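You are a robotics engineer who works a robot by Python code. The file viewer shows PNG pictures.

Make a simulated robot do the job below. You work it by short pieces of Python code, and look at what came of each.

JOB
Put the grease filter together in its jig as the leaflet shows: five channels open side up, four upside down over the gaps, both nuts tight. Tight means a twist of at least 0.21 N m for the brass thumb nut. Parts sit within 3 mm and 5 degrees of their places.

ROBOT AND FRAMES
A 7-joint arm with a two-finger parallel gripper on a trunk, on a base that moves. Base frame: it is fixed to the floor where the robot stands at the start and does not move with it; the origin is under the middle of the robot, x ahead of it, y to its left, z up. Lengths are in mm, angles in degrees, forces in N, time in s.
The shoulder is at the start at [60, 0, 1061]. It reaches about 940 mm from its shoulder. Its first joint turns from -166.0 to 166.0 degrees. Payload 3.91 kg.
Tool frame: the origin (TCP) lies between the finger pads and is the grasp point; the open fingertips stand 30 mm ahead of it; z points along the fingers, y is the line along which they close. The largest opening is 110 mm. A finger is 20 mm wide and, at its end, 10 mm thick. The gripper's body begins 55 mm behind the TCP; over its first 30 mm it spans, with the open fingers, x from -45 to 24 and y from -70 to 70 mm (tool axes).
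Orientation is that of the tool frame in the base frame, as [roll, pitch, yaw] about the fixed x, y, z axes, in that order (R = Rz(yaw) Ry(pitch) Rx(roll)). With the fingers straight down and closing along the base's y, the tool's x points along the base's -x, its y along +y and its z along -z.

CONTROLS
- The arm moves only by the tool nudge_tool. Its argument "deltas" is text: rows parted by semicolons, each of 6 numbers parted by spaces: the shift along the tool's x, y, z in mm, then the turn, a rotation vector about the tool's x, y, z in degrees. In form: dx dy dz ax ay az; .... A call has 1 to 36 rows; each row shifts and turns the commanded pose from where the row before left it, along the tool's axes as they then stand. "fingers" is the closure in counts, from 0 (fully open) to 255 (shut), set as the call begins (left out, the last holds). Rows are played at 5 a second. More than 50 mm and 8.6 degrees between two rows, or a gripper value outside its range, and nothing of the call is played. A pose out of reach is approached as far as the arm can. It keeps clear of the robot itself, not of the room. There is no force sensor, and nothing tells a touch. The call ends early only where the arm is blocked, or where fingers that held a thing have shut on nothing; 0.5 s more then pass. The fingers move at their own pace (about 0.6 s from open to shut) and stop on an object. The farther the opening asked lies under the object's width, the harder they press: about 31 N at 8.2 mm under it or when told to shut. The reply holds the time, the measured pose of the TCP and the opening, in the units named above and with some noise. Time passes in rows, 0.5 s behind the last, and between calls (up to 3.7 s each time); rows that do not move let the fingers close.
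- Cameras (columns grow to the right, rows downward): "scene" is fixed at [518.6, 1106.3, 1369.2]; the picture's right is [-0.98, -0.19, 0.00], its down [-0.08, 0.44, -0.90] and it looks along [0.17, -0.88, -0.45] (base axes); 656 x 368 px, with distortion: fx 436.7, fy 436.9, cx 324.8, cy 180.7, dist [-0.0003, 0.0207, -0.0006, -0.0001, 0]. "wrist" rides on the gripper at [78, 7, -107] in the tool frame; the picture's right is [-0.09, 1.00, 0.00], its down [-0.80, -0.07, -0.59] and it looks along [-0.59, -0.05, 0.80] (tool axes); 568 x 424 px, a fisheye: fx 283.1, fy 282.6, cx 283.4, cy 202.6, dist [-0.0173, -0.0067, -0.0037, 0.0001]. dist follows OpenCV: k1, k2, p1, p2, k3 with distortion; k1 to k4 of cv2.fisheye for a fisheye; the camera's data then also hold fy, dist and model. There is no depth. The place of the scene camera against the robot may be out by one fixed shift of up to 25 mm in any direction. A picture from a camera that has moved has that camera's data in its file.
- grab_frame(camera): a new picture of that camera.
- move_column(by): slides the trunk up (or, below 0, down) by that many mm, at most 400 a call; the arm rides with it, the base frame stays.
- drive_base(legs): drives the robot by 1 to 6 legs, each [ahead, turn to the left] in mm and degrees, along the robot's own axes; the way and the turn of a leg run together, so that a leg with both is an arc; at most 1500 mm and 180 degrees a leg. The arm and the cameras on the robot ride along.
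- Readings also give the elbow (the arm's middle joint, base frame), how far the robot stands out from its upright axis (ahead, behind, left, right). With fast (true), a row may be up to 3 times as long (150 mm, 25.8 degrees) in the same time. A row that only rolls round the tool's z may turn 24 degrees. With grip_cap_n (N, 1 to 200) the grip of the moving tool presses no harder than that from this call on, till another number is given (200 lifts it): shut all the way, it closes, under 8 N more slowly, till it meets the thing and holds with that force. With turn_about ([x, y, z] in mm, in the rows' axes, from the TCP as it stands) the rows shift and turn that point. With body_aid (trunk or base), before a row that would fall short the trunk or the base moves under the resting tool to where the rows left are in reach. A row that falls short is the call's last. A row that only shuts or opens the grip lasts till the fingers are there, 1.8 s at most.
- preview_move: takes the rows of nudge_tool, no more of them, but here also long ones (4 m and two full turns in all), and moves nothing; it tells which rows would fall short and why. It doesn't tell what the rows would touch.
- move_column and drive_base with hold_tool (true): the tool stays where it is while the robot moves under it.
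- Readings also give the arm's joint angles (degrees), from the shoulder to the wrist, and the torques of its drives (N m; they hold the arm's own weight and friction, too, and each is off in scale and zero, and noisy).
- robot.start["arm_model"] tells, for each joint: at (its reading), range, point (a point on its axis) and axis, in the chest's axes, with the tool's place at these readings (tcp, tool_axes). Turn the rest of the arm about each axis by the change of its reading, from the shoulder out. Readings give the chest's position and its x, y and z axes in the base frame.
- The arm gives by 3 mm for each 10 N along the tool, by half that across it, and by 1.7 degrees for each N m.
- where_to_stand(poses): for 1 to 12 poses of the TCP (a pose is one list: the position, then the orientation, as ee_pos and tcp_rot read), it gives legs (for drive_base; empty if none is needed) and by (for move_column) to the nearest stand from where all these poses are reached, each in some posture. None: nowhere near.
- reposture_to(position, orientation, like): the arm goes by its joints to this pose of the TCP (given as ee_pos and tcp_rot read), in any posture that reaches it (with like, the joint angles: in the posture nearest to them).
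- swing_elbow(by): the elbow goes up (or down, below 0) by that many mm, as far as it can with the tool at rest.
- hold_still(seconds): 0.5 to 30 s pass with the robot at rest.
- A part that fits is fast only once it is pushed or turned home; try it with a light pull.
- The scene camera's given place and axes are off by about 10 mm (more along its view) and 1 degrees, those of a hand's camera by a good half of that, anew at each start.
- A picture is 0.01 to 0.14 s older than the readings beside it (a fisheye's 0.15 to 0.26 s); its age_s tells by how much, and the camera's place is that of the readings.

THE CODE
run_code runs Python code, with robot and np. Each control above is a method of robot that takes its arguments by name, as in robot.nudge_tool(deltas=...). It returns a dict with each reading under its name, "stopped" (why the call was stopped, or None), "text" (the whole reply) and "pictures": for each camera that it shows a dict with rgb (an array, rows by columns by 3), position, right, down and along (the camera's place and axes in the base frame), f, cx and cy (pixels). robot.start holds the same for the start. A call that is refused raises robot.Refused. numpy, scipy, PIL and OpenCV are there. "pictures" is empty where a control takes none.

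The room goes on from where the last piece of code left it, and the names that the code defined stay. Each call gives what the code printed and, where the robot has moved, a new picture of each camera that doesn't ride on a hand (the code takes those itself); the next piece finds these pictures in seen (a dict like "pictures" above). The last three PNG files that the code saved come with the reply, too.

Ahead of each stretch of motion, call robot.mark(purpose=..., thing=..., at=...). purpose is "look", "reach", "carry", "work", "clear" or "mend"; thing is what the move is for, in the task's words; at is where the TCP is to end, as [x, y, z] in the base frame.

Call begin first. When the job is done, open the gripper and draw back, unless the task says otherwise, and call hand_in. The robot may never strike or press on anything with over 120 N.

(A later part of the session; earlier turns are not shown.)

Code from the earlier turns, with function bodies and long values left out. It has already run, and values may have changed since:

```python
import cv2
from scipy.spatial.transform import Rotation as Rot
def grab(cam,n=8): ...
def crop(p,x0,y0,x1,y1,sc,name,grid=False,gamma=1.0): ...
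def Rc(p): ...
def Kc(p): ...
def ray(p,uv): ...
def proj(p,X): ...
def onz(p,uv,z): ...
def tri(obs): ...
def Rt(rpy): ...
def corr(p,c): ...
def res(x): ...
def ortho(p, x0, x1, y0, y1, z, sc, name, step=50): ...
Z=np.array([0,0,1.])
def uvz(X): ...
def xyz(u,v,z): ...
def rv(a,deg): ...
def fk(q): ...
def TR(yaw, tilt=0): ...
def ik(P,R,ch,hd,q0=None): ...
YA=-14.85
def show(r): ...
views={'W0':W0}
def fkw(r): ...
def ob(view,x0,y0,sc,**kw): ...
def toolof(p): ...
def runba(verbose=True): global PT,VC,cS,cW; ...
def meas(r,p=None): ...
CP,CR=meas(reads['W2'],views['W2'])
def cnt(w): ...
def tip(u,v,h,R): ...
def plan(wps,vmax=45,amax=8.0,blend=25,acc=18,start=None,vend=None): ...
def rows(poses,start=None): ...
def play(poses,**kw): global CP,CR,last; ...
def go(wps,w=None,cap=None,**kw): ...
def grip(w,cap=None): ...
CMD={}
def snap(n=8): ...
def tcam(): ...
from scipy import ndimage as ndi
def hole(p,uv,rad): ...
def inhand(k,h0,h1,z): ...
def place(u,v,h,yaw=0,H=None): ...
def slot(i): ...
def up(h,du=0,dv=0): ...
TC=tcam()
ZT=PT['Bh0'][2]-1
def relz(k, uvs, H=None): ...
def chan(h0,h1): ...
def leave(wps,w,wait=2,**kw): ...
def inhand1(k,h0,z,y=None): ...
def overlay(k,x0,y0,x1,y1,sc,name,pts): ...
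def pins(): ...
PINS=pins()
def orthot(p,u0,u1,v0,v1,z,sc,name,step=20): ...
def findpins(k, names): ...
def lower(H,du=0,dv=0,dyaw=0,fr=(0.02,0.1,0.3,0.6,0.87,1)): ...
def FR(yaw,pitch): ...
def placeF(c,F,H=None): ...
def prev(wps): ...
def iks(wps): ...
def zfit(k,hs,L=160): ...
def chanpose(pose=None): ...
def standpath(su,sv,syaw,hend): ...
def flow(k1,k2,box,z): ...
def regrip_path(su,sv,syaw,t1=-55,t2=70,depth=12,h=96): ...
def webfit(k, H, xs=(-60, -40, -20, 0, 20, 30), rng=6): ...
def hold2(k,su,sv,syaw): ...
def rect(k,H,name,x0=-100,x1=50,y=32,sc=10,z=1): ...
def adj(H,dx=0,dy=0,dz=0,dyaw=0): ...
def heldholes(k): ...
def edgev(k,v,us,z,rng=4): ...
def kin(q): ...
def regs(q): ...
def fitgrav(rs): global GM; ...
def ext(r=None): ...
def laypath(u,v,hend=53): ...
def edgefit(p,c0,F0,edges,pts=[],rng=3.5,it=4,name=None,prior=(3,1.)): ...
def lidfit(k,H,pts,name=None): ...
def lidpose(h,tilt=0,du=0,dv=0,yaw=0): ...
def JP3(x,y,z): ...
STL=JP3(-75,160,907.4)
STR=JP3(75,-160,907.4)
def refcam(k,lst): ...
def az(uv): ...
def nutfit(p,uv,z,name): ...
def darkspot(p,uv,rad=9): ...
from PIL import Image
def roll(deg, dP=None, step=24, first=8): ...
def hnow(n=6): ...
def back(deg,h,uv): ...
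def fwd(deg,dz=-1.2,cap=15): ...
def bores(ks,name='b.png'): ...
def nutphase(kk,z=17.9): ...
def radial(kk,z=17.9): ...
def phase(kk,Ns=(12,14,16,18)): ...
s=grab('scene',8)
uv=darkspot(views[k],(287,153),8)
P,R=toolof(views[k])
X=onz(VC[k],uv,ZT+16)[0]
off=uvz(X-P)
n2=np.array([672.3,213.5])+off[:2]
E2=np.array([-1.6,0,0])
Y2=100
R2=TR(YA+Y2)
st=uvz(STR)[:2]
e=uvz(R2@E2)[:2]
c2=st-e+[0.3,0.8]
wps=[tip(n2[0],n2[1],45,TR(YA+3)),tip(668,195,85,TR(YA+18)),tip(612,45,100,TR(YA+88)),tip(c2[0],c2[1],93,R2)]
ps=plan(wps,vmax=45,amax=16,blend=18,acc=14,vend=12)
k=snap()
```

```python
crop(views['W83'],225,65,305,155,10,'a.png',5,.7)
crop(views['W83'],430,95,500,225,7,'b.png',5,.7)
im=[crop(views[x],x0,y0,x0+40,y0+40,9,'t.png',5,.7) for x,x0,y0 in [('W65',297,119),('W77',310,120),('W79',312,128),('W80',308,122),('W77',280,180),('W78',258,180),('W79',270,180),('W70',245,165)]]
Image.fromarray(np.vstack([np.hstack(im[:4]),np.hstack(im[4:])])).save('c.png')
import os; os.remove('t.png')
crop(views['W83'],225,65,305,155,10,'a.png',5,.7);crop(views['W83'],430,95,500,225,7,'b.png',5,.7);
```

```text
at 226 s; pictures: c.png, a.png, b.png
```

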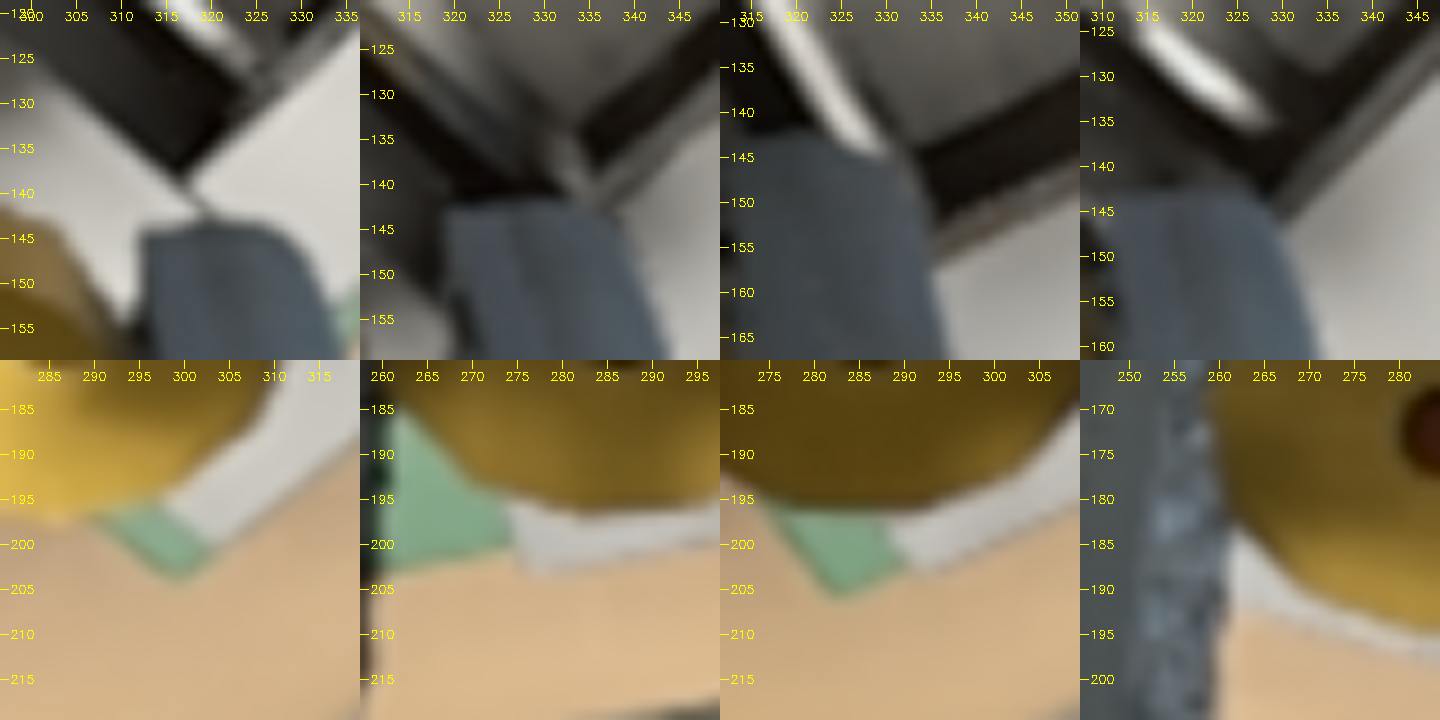

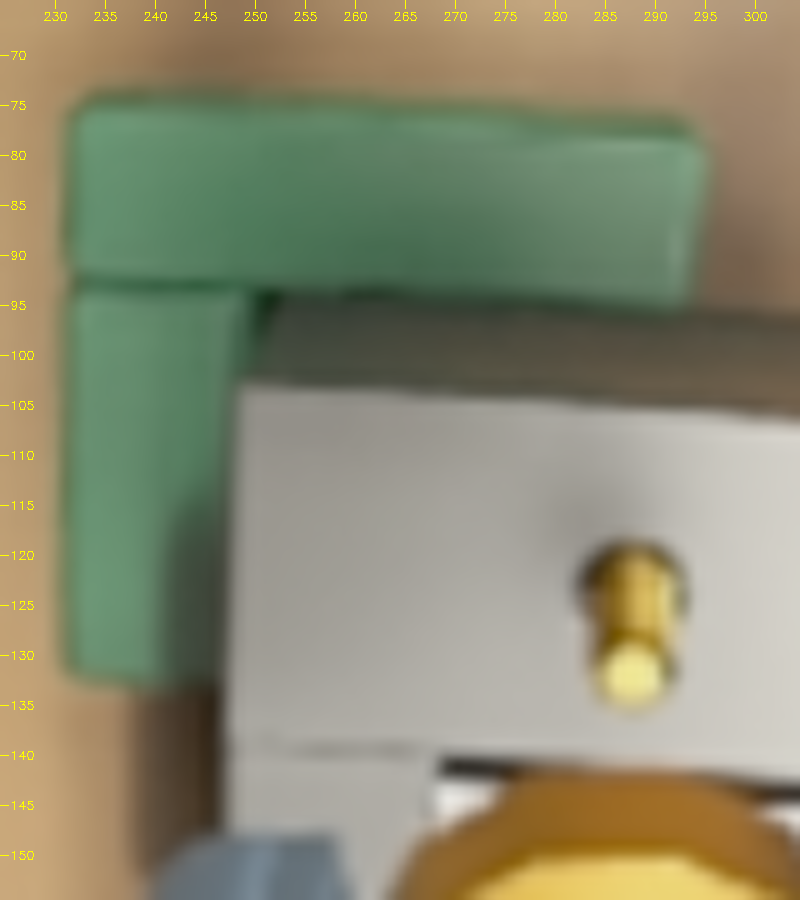

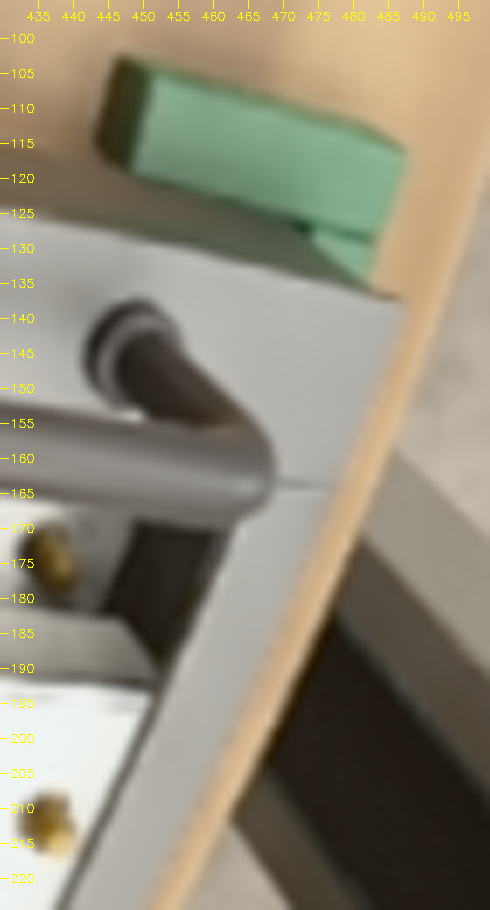

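```python
p=VC['W83']
print('pins',uvz(onz(p,(274.2,204.6),894.8)[0]),uvz(onz(p,(437.9,214.5),894.8)[0]))
print('stud',uvz(onz(p,(287.8,132.0),907.4)[0]))
for h in (32,34,36,38):
    a=[uvz(onz(p,x,ZT+h)[0])[:2] for x in [(248.1,102.6),(487.6,137.3),(287.6,123.5),(268.2,140.2),(288,105.2),(247,139)]]
    print(h,np.round(a,1).tolist(),'w',np.linalg.norm(a[0]-a[1]))
from scipy.optimize import least_squares
def nutc(kk):
    th,r,w=radial(kk); t=np.radians(th); A=np.c_[t*0+1,np.cos(t),np.sin(t),np.cos(12*t),np.sin(12*t)]
    x=least_squares(lambda x:A@x-r,np.r_[13.5,np.zeros(4)],loss='cauchy',f_scale=.15).x; return np.array([-1+x[1],x[2],17.9]),x[0]
for kk in ['W69','W70','W71','W73','W75','W77','W78','W79','W80','W82','W83']: print(kk,nutc(kk))
for dz in (14,16,18,20):
    o=[]
    for kk,uv in [('W77',(303,201.7)),('W78',(276,203.8)),('W79',(292.2,203.8))]:
        X=onz(TC,uv,17.9+dz)[0]; c,_=nutc(kk); o.append(uvz(CMD[kk][1]@(X-c))[:2])
    print(dz,np.round(o,2).tolist())
```

```text
pins [601.23  83.69 894.8 ] [440.39  81.7  894.8 ]
stud [597.09  11.77 907.4 ]
32 [[626.7, -2.2], [414.9, -6.2], [596.9, 11.9], [610.2, 26.7], [598.0, -2.4], [626.4, 27.0]] w 211.88570230806843
34 [[626.5, -2.8], [416.8, -6.7], [597.0, 11.1], [610.2, 25.9], [598.1, -3.0], [626.2, 26.1]] w 209.7417636974252
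36 [[626.3, -3.4], [418.8, -7.3], [597.1, 10.4], [610.2, 25.0], [598.2, -3.6], [626.0, 25.2]] w 207.59782508678194
38 [[626.1, -3.9], [420.7, -7.8], [597.2, 9.7], [610.1, 24.1], [598.3, -4.2], [625.8, 24.3]] w 205.45388647613868
W69 (array([ 0.18, -0.19, 17.9 ]), np.float64(13.863507707500785))
W70 (array([ 0.15,  0.01, 17.9 ]), np.float64(13.80237287954308))
W71 (array([-0.77, -0.15, 17.9 ]), np.float64(13.864383387499782))
W73 (array([-1.37, -0.78, 17.9 ]), np.float64(13.933964803900333))
W75 (array([-0.55, -0.68, 17.9 ]), np.float64(13.950374444054408))
W77 (array([-1.07, -0.57, 17.9 ]), np.float64(13.879687044457677))
W78 (array([-1.22, -0.  , 17.9 ]), np.float64(13.831864093557034))
W79 (array([-1.1 , -0.16, 17.9 ]), np.float64(13.851021111366894))
W80 (array([-1.53, -0.08, 17.9 ]), np.float64(13.838791090985382))
W82 (array([-1.16, -0.04, 17.9 ]), np.float64(13.813953855370409))
W83 (array([-1.04, -0.13, 17.9 ]), np.float64(13.764376628116372))
14 [[-27.4, 10.87], [-26.59, 12.48], [-26.78, 11.64]]
16 [[-28.59, 11.75], [-28.03, 12.88], [-28.1, 12.35]]
18 [[-29.78, 12.63], [-29.47, 13.29], [-29.41, 13.06]]
20 [[-30.97, 13.52], [-30.91, 13.69], [-30.73, 13.77]]
at 226 s; pictures: none, as the robot has not moved
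```

```python
N2=xyz(672.3,213.5,ZT)
c=[]
for kk in VC:
    if kk[0]!='W' or int(kk[1:])>81: continue
    p=VC[kk]; dv=N2+8*Z-p['position']; uv=proj(p,N2+8*Z)[0]
    if 15<uv[0]<553 and 15<uv[1]<400 and dv@p['along']>0: c.append((kk,round(np.linalg.norm(dv)),round(np.degrees(np.arcsin(-dv[2]/np.linalg.norm(dv)))),np.round(uv)))
for x in c: print(x)
```

```text
('W0', 649, 34, array([405., 273.]))
('W2', 522, 44, array([354., 238.]))
('W3', 377, 30, array([529., 209.]))
('W4', 380, 18, array([529., 234.]))
('W5', 302, 32, array([332., 233.]))
('W6', 298, 30, array([337., 242.]))
('W7', 284, 25, array([338., 265.]))
('W10', 324, 27, array([418., 235.]))
('W11', 311, 22, array([426., 258.]))
('W13', 155, 46, array([509.,  17.]))
('W14', 311, 28, array([387., 239.]))
('W15', 297, 23, array([393., 263.]))
('W18', 288, 36, array([243., 288.]))
('W19', 274, 30, array([241., 314.]))
('W22', 294, 32, array([280., 259.]))
('W23', 280, 27, array([280., 284.]))
('W31', 457, 9, array([401.,  76.]))
('W32', 452, 8, array([402.,  78.]))
('W33', 284, 42, array([433., 313.]))
('W34', 270, 38, array([445., 328.]))
('W39', 449, 8, array([402.,  77.]))
('W40', 263, 46, array([378., 321.]))
('W41', 247, 42, array([386., 340.]))
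('W46', 594, 6, array([136., 109.]))
('W47', 255, 48, array([312., 329.]))
('W48', 238, 43, array([316., 350.]))
('W52', 594, 6, array([138., 108.]))
('W53', 259, 46, array([250., 331.]))
('W54', 243, 42, array([245., 350.]))
('W59', 336, 35, array([197., 278.]))
('W60', 328, 34, array([197., 284.]))
('W61', 322, 32, array([196., 292.]))
('W62', 315, 29, array([124., 283.]))
('W63', 303, 26, array([116., 298.]))
('W81', 171, 65, array([289., 149.]))
at 226 s; pictures: none, as the robot has not moved
```

```python
for kk in ['W61','W62','W63','W64']: print(kk,uvz(CMD[kk][0]+30*CMD[kk][1][:,2])-[0,0,ZT], uvz(toolof(views[kk])[0])-[0,0,ZT+30])
N1=CMD['W63'][0].copy(); N1[2]=ZT
def tile(kk,X,half=22,gamma=.7):
    p=VC[kk]; uv=proj(p,X)[0]; d=np.linalg.norm(X-p['position']); 
    # local pinhole view, upright, 0.125 mm per px
    a=(X-p['position'])/d; r=np.cross(a,Z); r/=np.linalg.norm(r); dn=np.cross(a,r); g=np.arange(-half,half,.125)
    Q=X+g[None,:,None]*r+g[:,None,None]*dn; q=proj(p,Q.reshape(-1,3))
    im=np.stack([ndi.map_coordinates(p['rgb'][...,c].astype(float),[q[:,1],q[:,0]],order=3).reshape(len(g),len(g)) for c in range(3)],2)
    im=np.ascontiguousarray((255*np.clip(im/255,0,1)**gamma).astype(np.uint8)); cv2.putText(im,'%s d%d el%d'%(kk,d,np.degrees(np.arcsin(-a[2]))),(4,14),0,.45,(255,0,0))
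    for t in range(0,len(g),40): cv2.line(im,(0,t),(6,t),(255,0,0),1)
    return im
L=[]
for kk in VC:
    if kk[0]!='W' or int(kk[1:])>61: continue
    p=VC[kk]; dv=N1+8*Z-p['position']; uv=proj(p,N1+8*Z)[0]
    if 15<uv[0]<553 and 15<uv[1]<245 and dv@p['along']>0: L.append((np.linalg.norm(dv),kk))
L=[x[1] for x in sorted(L)][:8]; print(L)
T=[tile(x,N2+8*Z) for x in ['W13','W3','W31','W39']]+[tile(x,N1+8*Z) for x in L]
while len(T)%4: T.append(T[0]*0)
Image.fromarray(np.vstack([np.hstack(T[i:i+4]) for i in range(0,len(T),4)])).save('n.png')
```

```text
W61 [504.66 331.4   41.62] [503.33 330.39  44.34]
W62 [551.3 400.3  26. ] [550.34 399.74  25.98]
W63 [552.2 400.7   4. ] [552.46 399.4    3.87]
W64 [451.38 332.13  66.  ] [449.81 331.13  65.99]
['W19', 'W61', 'W54', 'W60', 'W59', 'W18', 'W53', 'W23']
at 226 s; pictures: n.png
```

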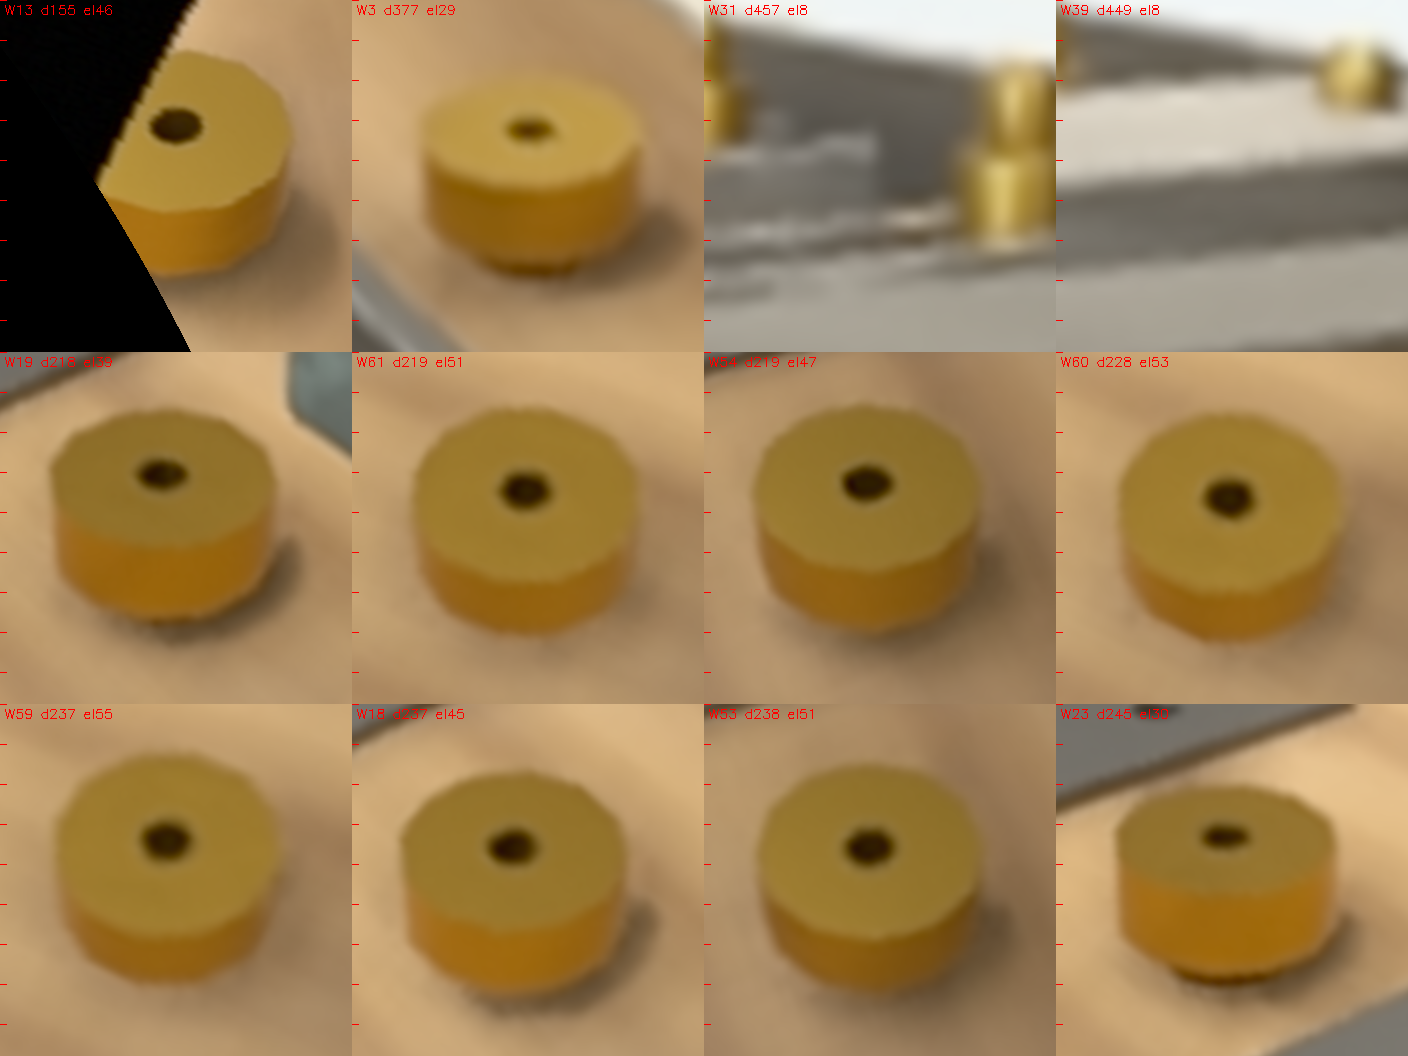

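```python
T=[]
for kk in ['W59','W60','W61','W62','W63']:
    print(kk,proj(VC[kk],STL),proj(VC[kk],STR))
T=[tile(x,STL-10*Z) for x in ['W60','W61','W62','W63']]
L=[]
for nm,X in (('L',STL),('R',STR)):
  for kk in VC:
    if kk[0]!='W' or int(kk[1:])>56: continue
    p=VC[kk]; dv=X-10*Z-p['position']; uv=proj(p,X-10*Z)[0]; dd=np.linalg.norm(dv)
    if 25<uv[0]<543 and 15<uv[1]<235 and dv@p['along']>0: L.append((dd/np.linalg.norm(dv[:2])*dd,kk,nm))
L=sorted(L)[:8]; print(L)
T+=[tile(b,(STL if c=='L' else STR)-10*Z) for a,b,c in L]
Image.fromarray(np.vstack([np.hstack(T[i:i+4]) for i in range(0,len(T),4)])).save('n.png')
Image.fromarray(np.clip(views['W62']['rgb'],0,255).astype(np.uint8)).resize((1136,848),Image.BICUBIC).save('w.png')
```

```text
W59 [[274.91  62.53]] [[ 38.65 257.16]]
W60 [[278.62  62.14]] [[ 35.3  261.68]]
W61 [[280.18  66.34]] [[ 31.95 268.84]]
W62 [[100.18  14.71]] [[-11.77 259.77]]
W63 [[69.19 14.3 ]] [[-19.56 270.65]]
[(np.float64(190.71270631806047), 'W23', 'L'), (np.float64(200.22595063813824), 'W9', 'R'), (np.float64(242.99282159386382), 'W8', 'R'), (np.float64(244.2201241913416), 'W39', 'R'), (np.float64(247.21190525473253), 'W32', 'R'), (np.float64(249.82424904683356), 'W19', 'L'), (np.float64(253.21243898218486), 'W31', 'R'), (np.float64(256.2084101117904), 'W22', 'L')]
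at 226 s; pictures: n.png, w.png
```

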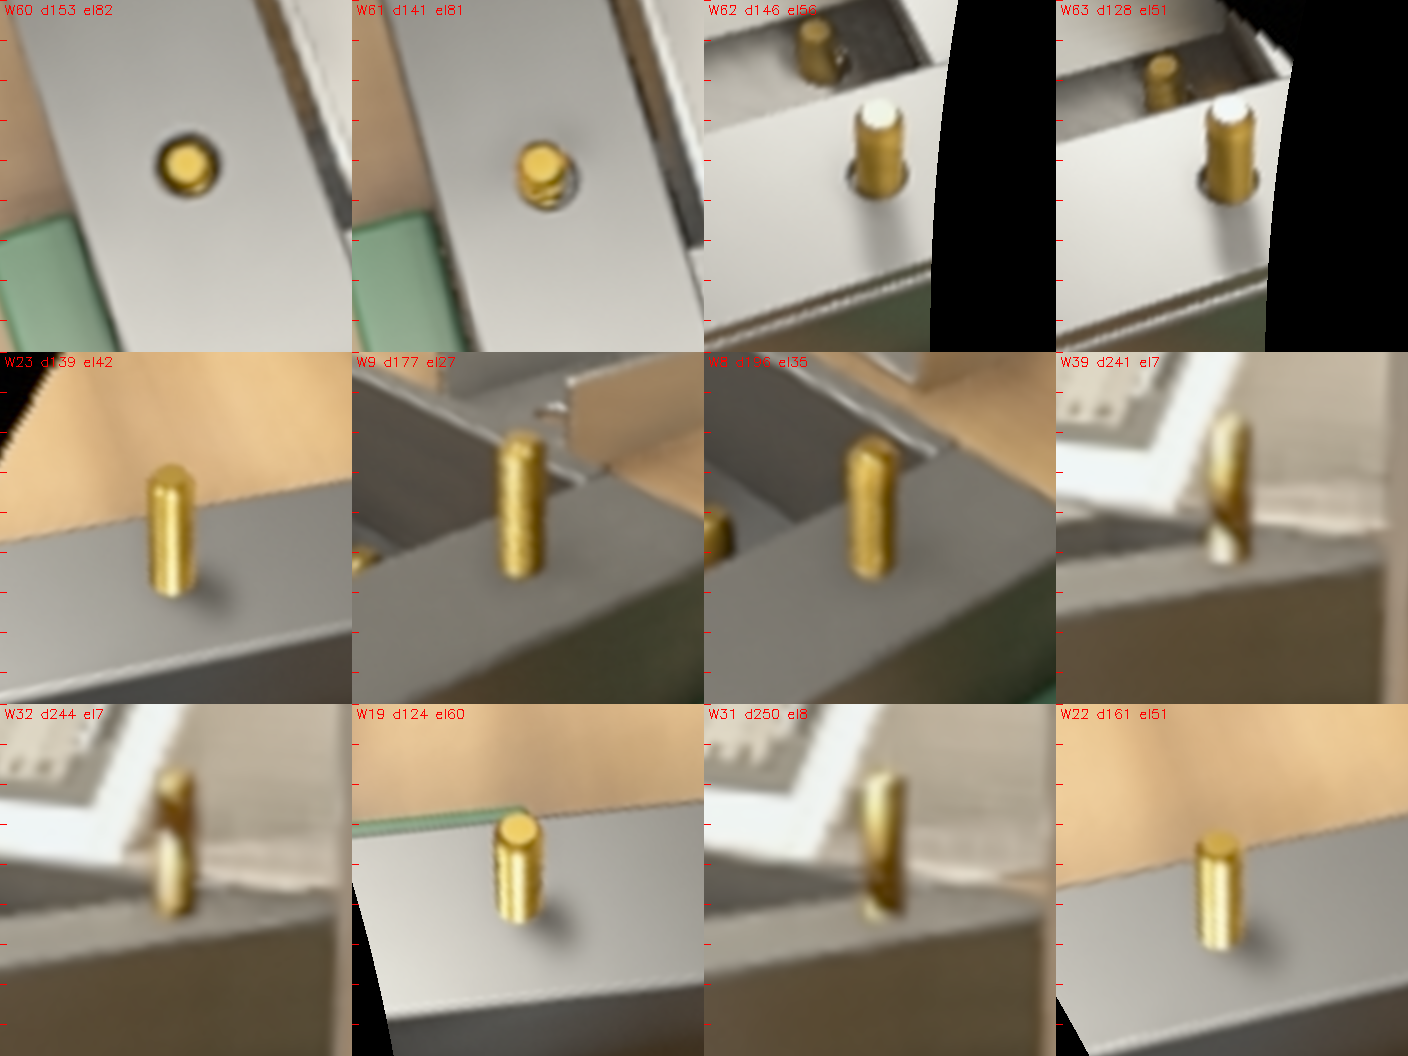

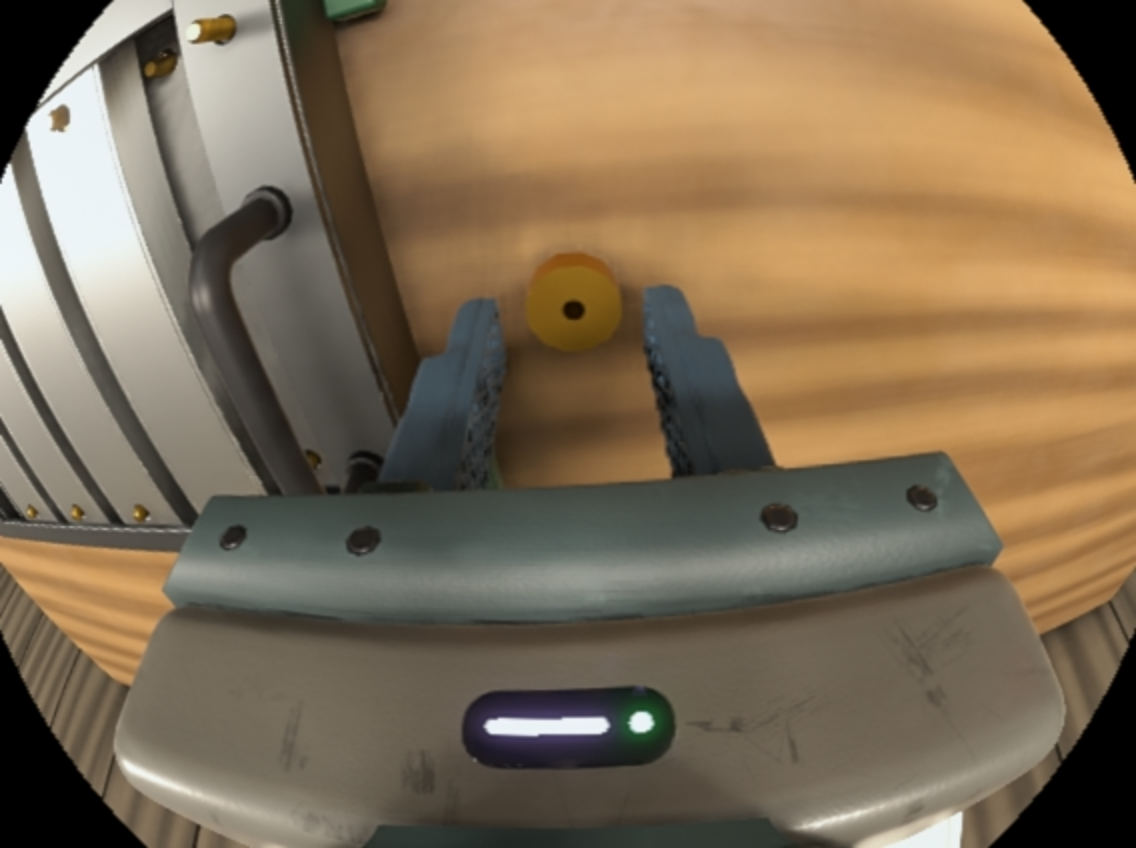

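```python
def tile2(kk,X0,buv,H,rc,sc=2):
    X=X0+8*Z; im=tile(kk,X); p=VC[kk]; C=p['position']; d=np.linalg.norm(X-C); a=(X-C)/d; r=np.cross(a,Z); r/=np.linalg.norm(r); dn=np.cross(a,r)
    Q=X+(buv[0]/8-22)*r+(buv[1]/8-22)*dn; T=C+(Q-C)*(ZT+17-C[2])/(Q-C)[2]
    im=cv2.resize(im,None,fx=sc,fy=sc,interpolation=cv2.INTER_CUBIC); t=np.linspace(0,2*np.pi,48,endpoint=False); e=np.c_[np.cos(t),np.sin(t),0*t]
    for pts,col in ((T+13.7*e,(255,0,0)),(T+13.7*e-12*Z,(255,0,0)),(T+rc*e-H*Z,(0,255,255))):
        w=pts-C; uv=np.c_[w@r,w@dn]*(d/(w@a))[:,None]
        for u,v in ((uv+22)*8+.5)*sc: cv2.circle(im,(int(u),int(v)),1,col,-1)
    return im[120:640,80:640]
Image.fromarray(np.vstack([np.hstack([tile2('W23',N1,(1225-1056,837-704),H,rc) for H,rc in ((18,7),(16,10))]),np.hstack([tile2('W3',N2,(530-352,129),H,rc) for H,rc in ((18,7),(16,10))])])).save('n.png')
```

```text
at 226 s; pictures: n.png
```

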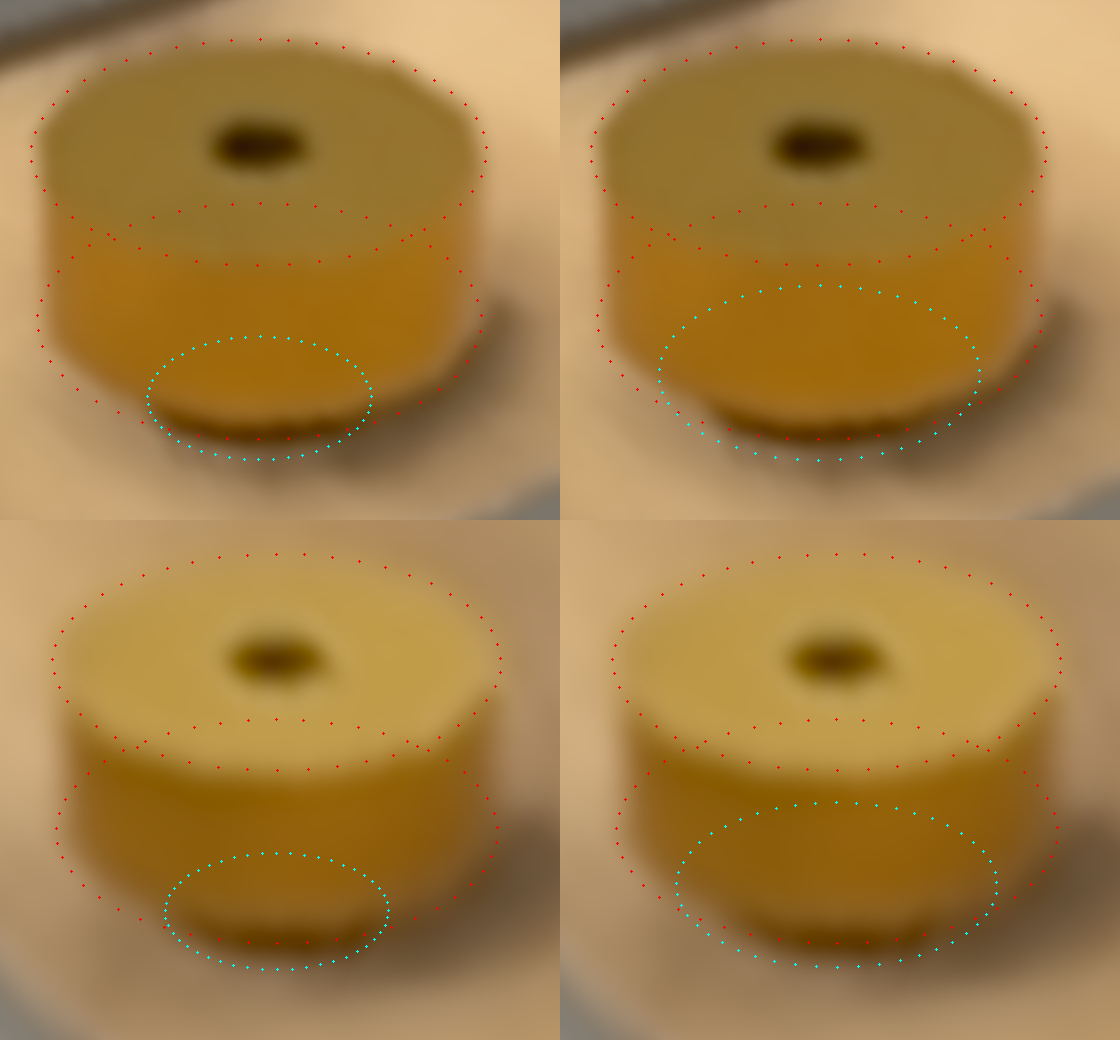

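```python
k='W83'; P,R=toolof(views[k]); XS=onz(VC[k],(287.8,132.0),908.0)[0]; E2=np.array([-1.1,-0.1,0])
off=uvz(XS-(P+R@(E2+[0,0,34])))[:2]; print(off); c2=c2+off
REF={'corner':onz(VC[k],(248.1,102.6),893.3)[0],'pin':onz(VC[k],(274.2,204.6),895.4)[0]}
go([tip(c2[0],c2[1],58,R2)],acc=10)
k=snap(); P,R=toolof(views[k]); print('stud in tool by reading',R.T@(XS-P))
print({n:proj(VC[k],x) for n,x in REF.items()})
overlay(k,225,105,305,245,7,'c.png',np.array(list(REF.values())))
```

```text
[-1.77 -0.78]
t 227.5 tip [596.77   9.65  58.57] err [-2.41 -0.87  0.57] [-0.19 -0.08 -0.2 ] w 26.2 q [  28   35   -8   97    6   49 -138] tq [0.23, -21.31, 0.58, -8.2, 0.12, -0.01, 0.04] ch 1061.4
W84
stud in tool by reading [-1.92 -0.71 38.73]
{'corner': array([[237.79, 121.35]]), 'pin': array([[270.15, 234.22]])}
at 228 s; pictures: scene, c.png
```

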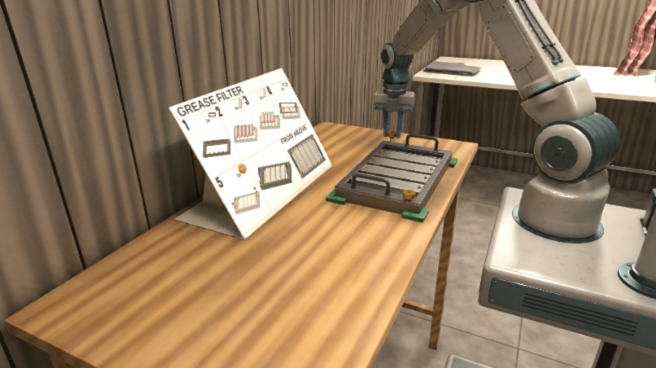

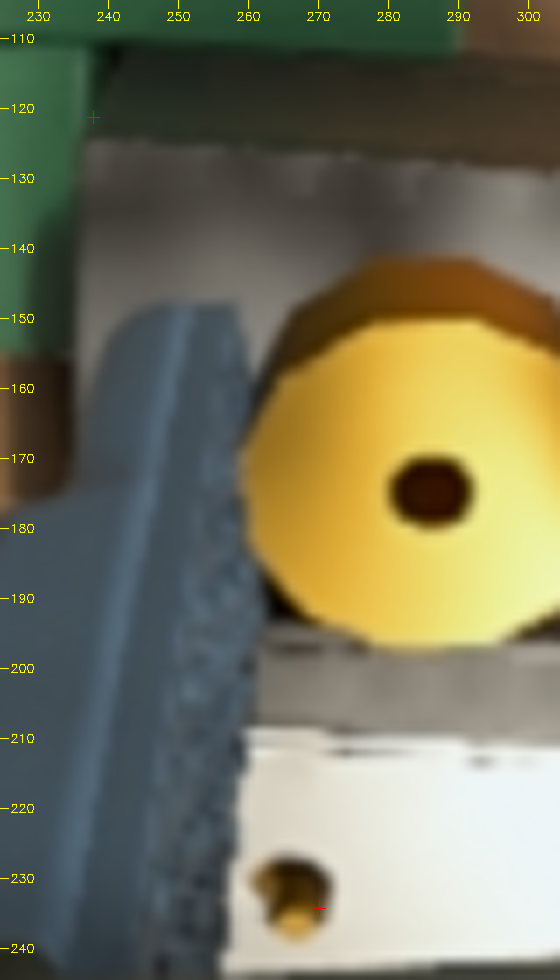

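```python
k=snap(); r=robot.grab_frame(camera='wrist'); print(r['text'], r['taken'], r['pictures']['wrist'].get('age_s'))
im=[crop(views[x],x0,y0,x0+24,y0+24,16,'c.png',2,.7) for x,x0,y0 in [('W83',236,92),('W84',225,112),(k,225,112),('W83',262,191),('W84',255,222),(k,255,222)]]
Image.fromarray(np.vstack([np.hstack(im[:3]),np.hstack(im[3:])])).save('c.png')
Image.fromarray(np.clip(views[k]['rgb'],0,255).astype(np.uint8)).resize((1136,848),Image.BICUBIC).save('w.png')
```

```text
W85
taken  0.215
at 228 s; pictures: c.png, w.png
```

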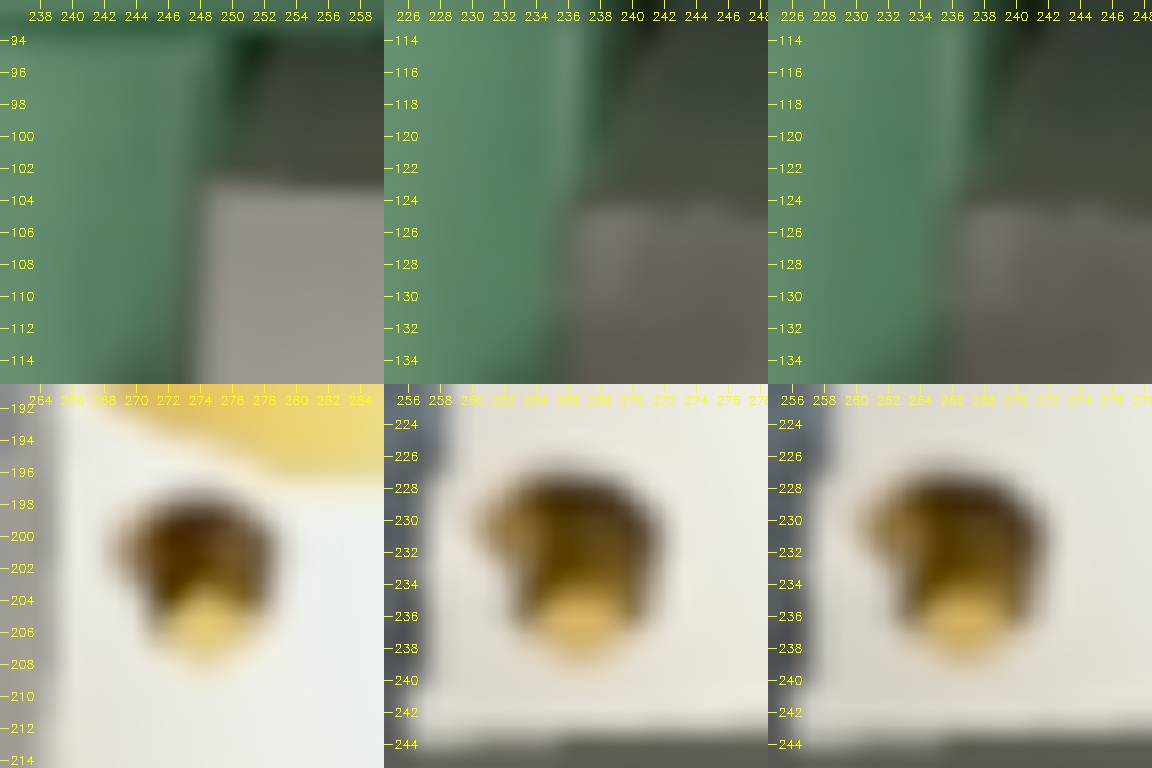

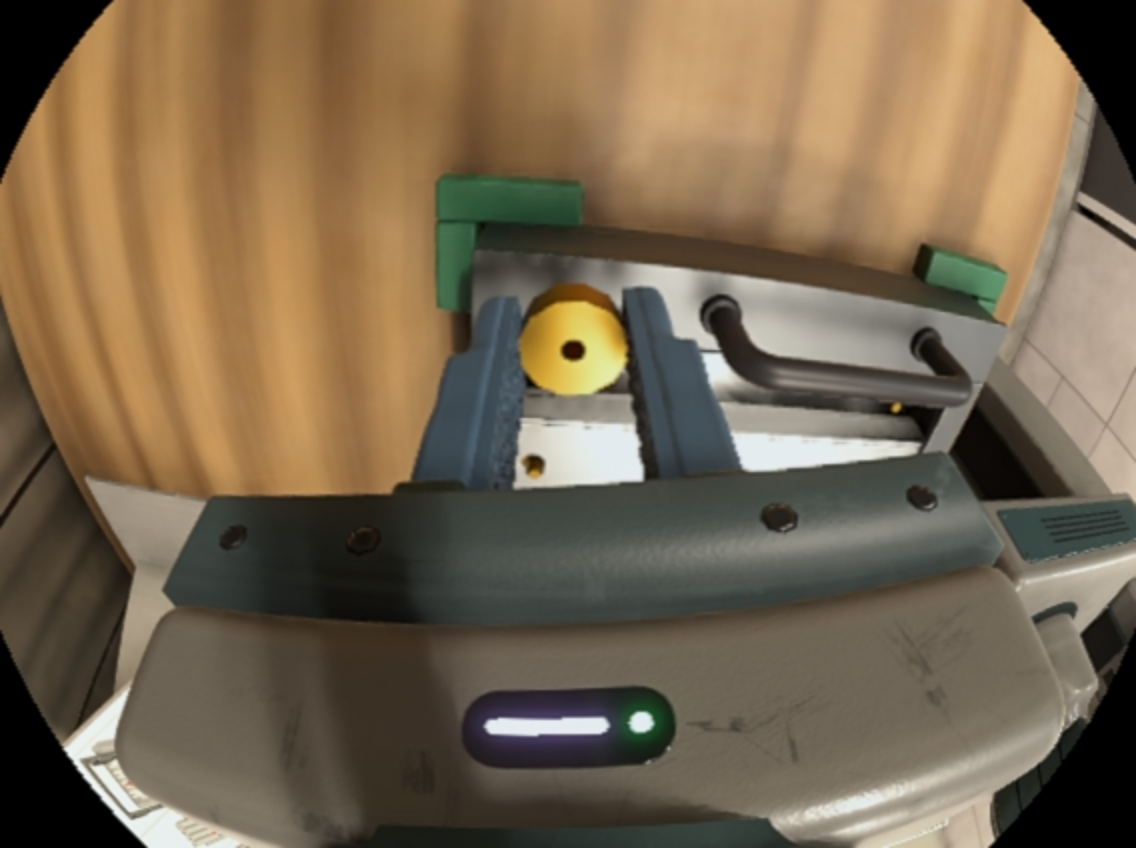

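```python
crop(views[k],490,150,514,174,16,'c.png',2,.7)
def fitrel(zs):
    p0=VC['W83']; X=np.array([onz(p0,(248.1,102.6),zs-14.6)[0],onz(p0,(274.4,205.6),zs-12.6)[0],onz(p0,(487.6,137.3),zs-14.6)[0]]); XS=onz(p0,(287.8,132.0),zs)[0]
    uv=np.array([(236.1,124.0),(266.7,236.4),(502.5,161.5)]); w=np.array([1,1,.3])[:,None]
    f=lambda e,X: XS+Rot.from_rotvec([0,0,e[3]],degrees=True).apply(X-XS)+e[:3]
    o=least_squares(lambda e:np.r_[((proj(VC[k],f(e,X))-uv)*w).ravel()/.3,e[2]/1.5],np.zeros(4)); P,R=toolof(views[k])
    print(zs,uvz(o.x[:3]),o.x[3],o.fun*.3,'stud in tool',R.T@(f(o.x,XS)-P))
for zs in (907,908,909): fitrel(zs)
P,R=toolof(views[k]); Xp=onz(VC[k],(266.7,236.4),894.8)[0]; print('by pin',R.T@(Xp+STR-PINS['qF0']-P), uvz(Xp-PINS['qF0']))
```

```text
907 [ 1.5   2.86 -1.31] -0.9441599990044542 [-0.08  0.04  0.05 -0.09  0.28  0.23 -0.26] stud in tool [-4.89 -2.68 41.02]
908 [ 1.48  2.82 -1.46] -0.9447676951096398 [-0.08  0.03  0.05 -0.08  0.29  0.23 -0.29] stud in tool [-4.46 -2.65 40.18]
909 [ 1.46  2.79 -1.62] -0.9453661768165655 [-0.08  0.03  0.05 -0.08  0.29  0.23 -0.32] stud in tool [-4.02 -2.61 39.34]
by pin [-3.45 -2.47 39.32] [-1.73  1.16  0.  ]
at 228 s; pictures: c.png
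```

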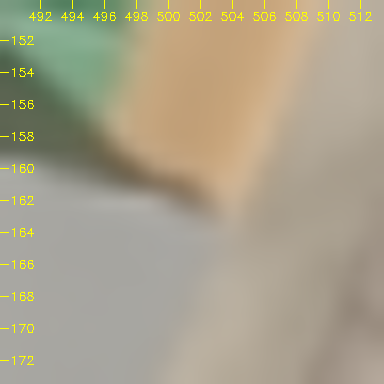

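```python
c2=c2+uvz(R2@[-2.3,-2.45,0])[:2]; print(c2)
go([tip(c2[0],c2[1],55.5,R2)],acc=2.5)
k=snap(); P,R=toolof(views[k]); ext()
im=[crop(views[x],x0,y0,x0+24,y0+24,16,'c.png',2,.7) for x,x0,y0 in [(k,225,112),(k,258,222)]]
Image.fromarray(np.hstack(im)).save('c.png')
```

```text
[601.15  13.31]
t 228.5 tip [598.67  12.91  55.27] err [-2.52 -0.26 -0.23] [-0.27 -0.1  -0.18] w 26.2 q [  26   35  -10   97    7   49 -139] tq [0.03, -21.78, 0.21, -8.31, 0.01, 0.1, 0.07] ch 1060.4
W86
resid [-0.26  0.79  0.13 -0.14 -0.15  0.14  0.01] force on tip (chest axes) [ 0.42 -0.1   0.59]
at 229 s; pictures: scene, c.png
```

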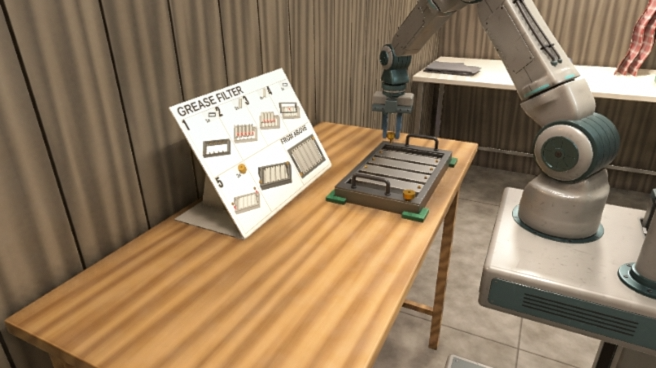

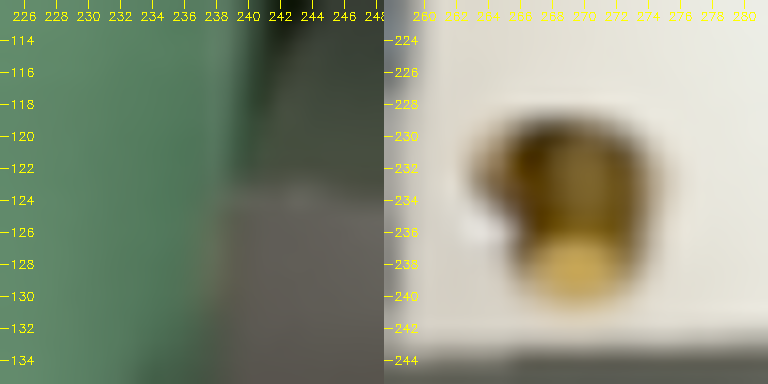

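```python
def fitrel(zs,uv):
    p0=VC['W83']; X=np.array([onz(p0,(248.1,102.6),zs-14.6)[0],onz(p0,(274.4,205.6),zs-12.6)[0]]); XS=onz(p0,(287.8,132.0),zs)[0]
    f=lambda e,X: XS+Rot.from_rotvec([0,0,e[3]],degrees=True).apply(X-XS)+e[:3]
    o=least_squares(lambda e:np.r_[((proj(VC[k],f(e,X))-uv)).ravel()/.3,(e[2]+1.4)/.7],np.zeros(4)); P,R=toolof(views[k])
    s=R.T@(f(o.x,XS)-P); print(zs,uvz(o.x[:3]),o.x[3],o.fun*.3,'stud in tool',s); return s
a=fitrel(909,np.array([(238.2,123.4),(269.5,238.5)]))
Xp=onz(VC[k],(269.5,238.5),894.8)[0]; b=R.T@(Xp+STR-PINS['qF0']-P); print(b)
o=(a+b)/2-E2; o[2]=0; o[0]+=.2; print(o); assert np.abs(o).max()<1.3
c2=c2+uvz(R2@o)[:2]; print(c2)
go([tip(c2[0],c2[1],54.5,R2),tip(c2[0],c2[1],50,R2)],acc=2.5,blend=0); F=ext()
P,R=meas(last)
if (P-CP)[2]<1.5 and F[2]<7:
    go([tip(c2[0],c2[1],42.7,R2)],acc=3,blend=0); F=ext()
k=snap(); print(nutc(k),hnow()); phase(k,(12,)); crop(views[k],220,110,350,220,7,'c1.png',10,.7);
```

```text
909 [ 1.53  4.6  -0.62] -0.7493797908963212 [ 0.03  0.15 -0.03 -0.24  0.33] stud in tool [-2.42 -0.44 35.5 ]
[-3.02 -0.15 36.48]
[-1.42 -0.19  0.  ]
Traceback (most recent call last):
  File "code123", line 8, in <module>
    o=(a+b)/2-E2; o[2]=0; o[0]+=.2; print(o); assert np.abs(o).max()<1.3
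                                                     ^^^^^^^^^^^^^^^^^^^
AssertionError
at 229 s; pictures: none, as the robot has not moved
```

```python
k=snap(); P,R=toolof(views[k]); print(hnow())
im=[crop(views[x],x0,y0,x0+24,y0+24,16,'c.png',2,.7) for x,x0,y0 in [(k,225,112),(k,258,222)]]
Image.fromarray(np.hstack(im)).save('c.png')
# motion between W85 and this view, from the table's grain
def flowfit(k0,k1):
    g0=views[k0]['rgb'].mean(2); g1=views[k1]['rgb'].mean(2)
    yy,xx=np.mgrid[8:230:2,70:500:2]; m=((yy<80)&(xx>100)&(xx<470))|((xx<205)&(yy>40)); uv=np.c_[xx[m],yy[m]].astype(float)
    X=onz(VC[k0],uv,ZT); hp=lambda g:ndi.gaussian_filter(np.log(g+5),1)-ndi.gaussian_filter(np.log(g+5),5); a=hp(g0)[yy[m],xx[m]]; h1=hp(g1)
    def f(e):
        q=proj(VC[k1],X+e); return ndi.map_coordinates(h1,[q[:,1],q[:,0]],order=1,mode='nearest')-a
    o=least_squares(f,np.zeros(3),diff_step=None,loss='soft_l1',f_scale=.005); print(uvz(o.x),np.std(o.fun),a.std())
flowfit('W85',k); flowfit('W86',k)
for kk in ('W85','W86',k): P_,R_=toolof(views[kk]); print(uvz(P_+30*R_[:,2])-[0,0,ZT],uvz(R_[:,2])*57.3)
```

```text
W87
[598.7   13.92  56.44]
[-0.13  1.43  1.66] 0.0035317452 0.017517082
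[-0.    0.02 -0.  ] 0.00080577034 0.017056005
[596.75   9.54  58.56] [  0.03  -0.16 -57.3 ]
[598.68  13.29  55.72] [  0.08  -0.24 -57.3 ]
[598.68  13.29  55.72] [  0.08  -0.24 -57.3 ]
at 229 s; pictures: c.png
```

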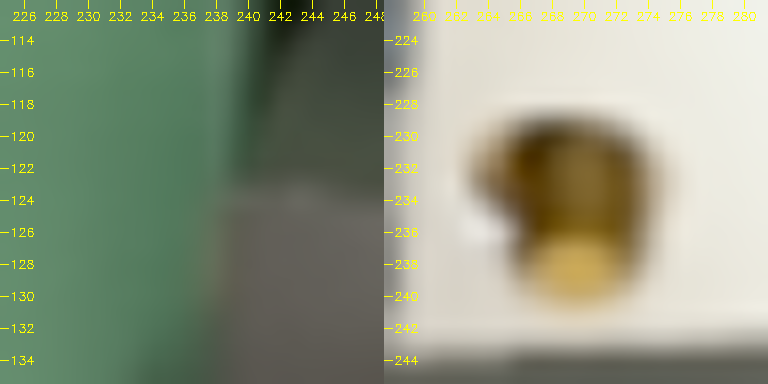

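```python
c2=c2+uvz(R2@[-1.2,-.1,0])[:2]; print(c2)
go([tip(c2[0],c2[1],54.8,R2),tip(c2[0],c2[1],50,R2)],acc=2.2,blend=0); F=ext()
P,R=meas(last)
if (P-CP)[2]<1.5 and F[2]<7:
    go([tip(c2[0],c2[1],42.7,R2)],acc=3,blend=0); F=ext()
k=snap(); print(nutc(k),hnow()); phase(k,(12,)); crop(views[k],220,110,350,220,7,'c1.png',10,.7);
```

```text
[601.04  14.51]
t 229.5 tip [598.86  12.76  50.21] err [-2.15 -1.63  0.21] [-0.23  0.06 -0.21] w 25.6 q [  26   36  -10   97    7   48 -138] tq [0.31, -22.12, 0.64, -7.37, 0.29, -0.06, 0.02] ch 1060.4
resid [ 0.02  0.48  0.56  0.74  0.14 -0.02 -0.06] force on tip (chest axes) [-0.31 -0.49  1.5 ]
t 230.3 tip [598.3   12.67  44.36] err [-2.74 -1.75  1.66] [-0.16 -0.   -0.15] w 25.6 q [  27   36   -9   97    7   48 -139] tq [0.67, -18.08, 0.38, -6.34, 0.22, 0.08, 0.01] ch 1060.6
resid [ 0.38  4.56  0.29  1.72  0.06  0.12 -0.07] force on tip (chest axes) [ 0.17 -0.11  7.66]
W88
(array([-1.11, -0.06, 17.9 ]), np.float64(13.902030435173787)) [598.59  13.46  44.63]
W88 r 13.88  | N12 amp 0.191 ph -9.0
at 230 s; pictures: scene, c1.png
```

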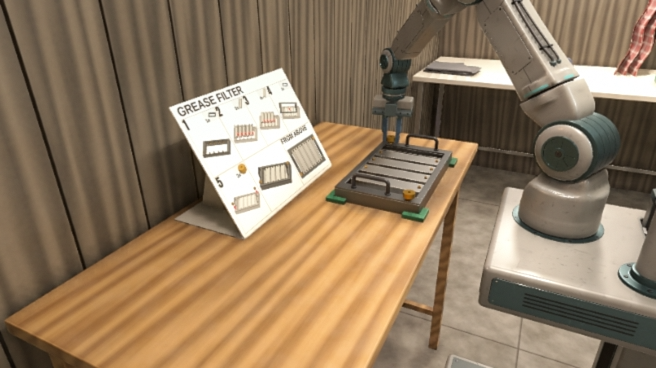

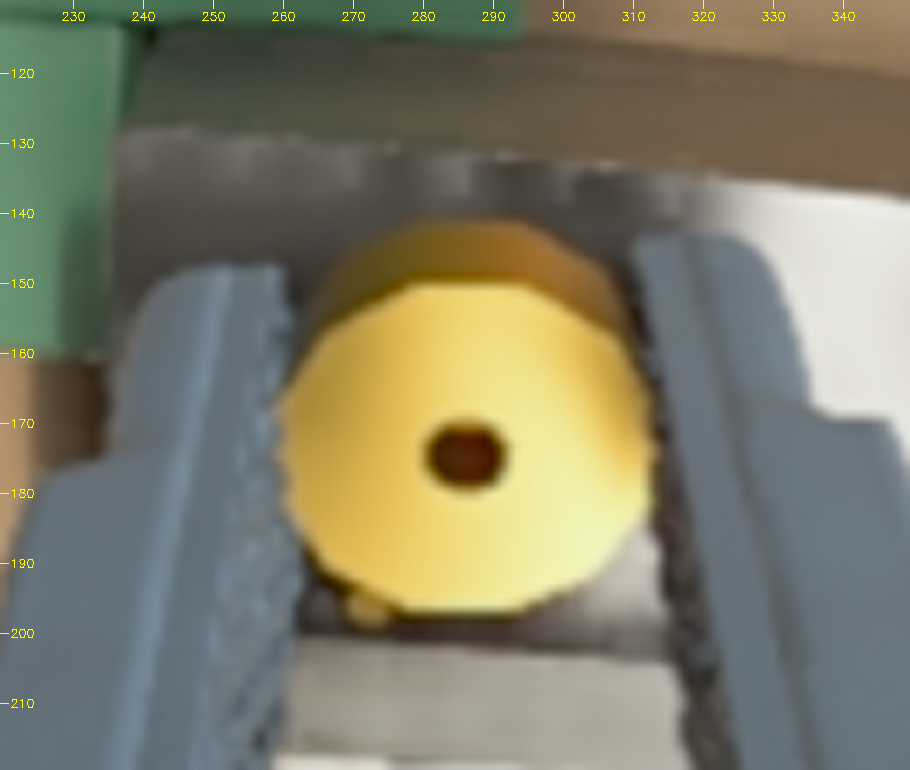

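```python
A=CP+CR@E2; n=14; ps=[]
for i in range(1,n+1):
    Rr=CR@Rot.from_rotvec([0,0,335*i/n],degrees=True).as_matrix(); ps.append((A-Rr@E2-0.8*i/n*Z,Rr))
print(robot.preview_move(deltas=rows(ps))['text']); ax2=uvz(A)[:2]; print(ax2)
robot.mark(purpose='work',thing='screw down the second brass thumb nut',at=list(map(float,ps[-1][0])))
play(ps,fast=True); ext(); print(hnow()); print(last['text'])
k=snap(); print(nutc(k)); phase(k,(12,)); crop(views[k],220,110,350,220,7,'c1.png',10,.7);
```

```text
every row is in reach
[600.94  15.61]
t 233.5 tip [599.19  12.15  44.06] err [-2.26 -2.42  2.16] [-0.15  0.08  0.06] w 25.6 q [-11  64 -76  97  65  74 156] tq [-1.6, -18.81, -5.15, -4.43, 0.4, 0.59, 0.07] ch 1061.5
resid [-1.89  1.85  2.67  0.42  0.23  0.64 -0.02] force on tip (chest axes) [-0.65 -3.03  4.89]
[598.28  12.92  44.03]
clock: 233.5
ee_pos: [582.1, -141.0, 931.9]
tcp_rot: [179.8, -0.1, -69.8]
width: 25.6
joint angles: [-11.4, 64.4, -75.8, 97.0, 65.2, 74.1, 156.5]
joint torques: [-1.6, -18.81, -5.15, -4.43, 0.4, 0.59, 0.07]
elbow: [568.6, 202.5, 1217.4]
joints allow a turn about the tool's z of: [20.0, -360.0]
trunk travel left (down, up): [-506.0, 104.0]
robot x, y, heading: [164.8, 274.8, -14.6]
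stands out: [566.0, 259.0, 258.0, 390.0]
chest position: [166.0, 270.6, 1061.5]
chest axes: [[0.9684, -0.2493, 0.0003], [0.2493, 0.9684, 0.0001], [-0.0003, 0.0, 1.0]]
W89
(array([-1.28, -0.03, 17.9 ]), np.float64(14.006916641259133))
W89 r 13.99  | N12 amp 0.185 ph -7.4
at 234 s; pictures: scene, c1.png
```

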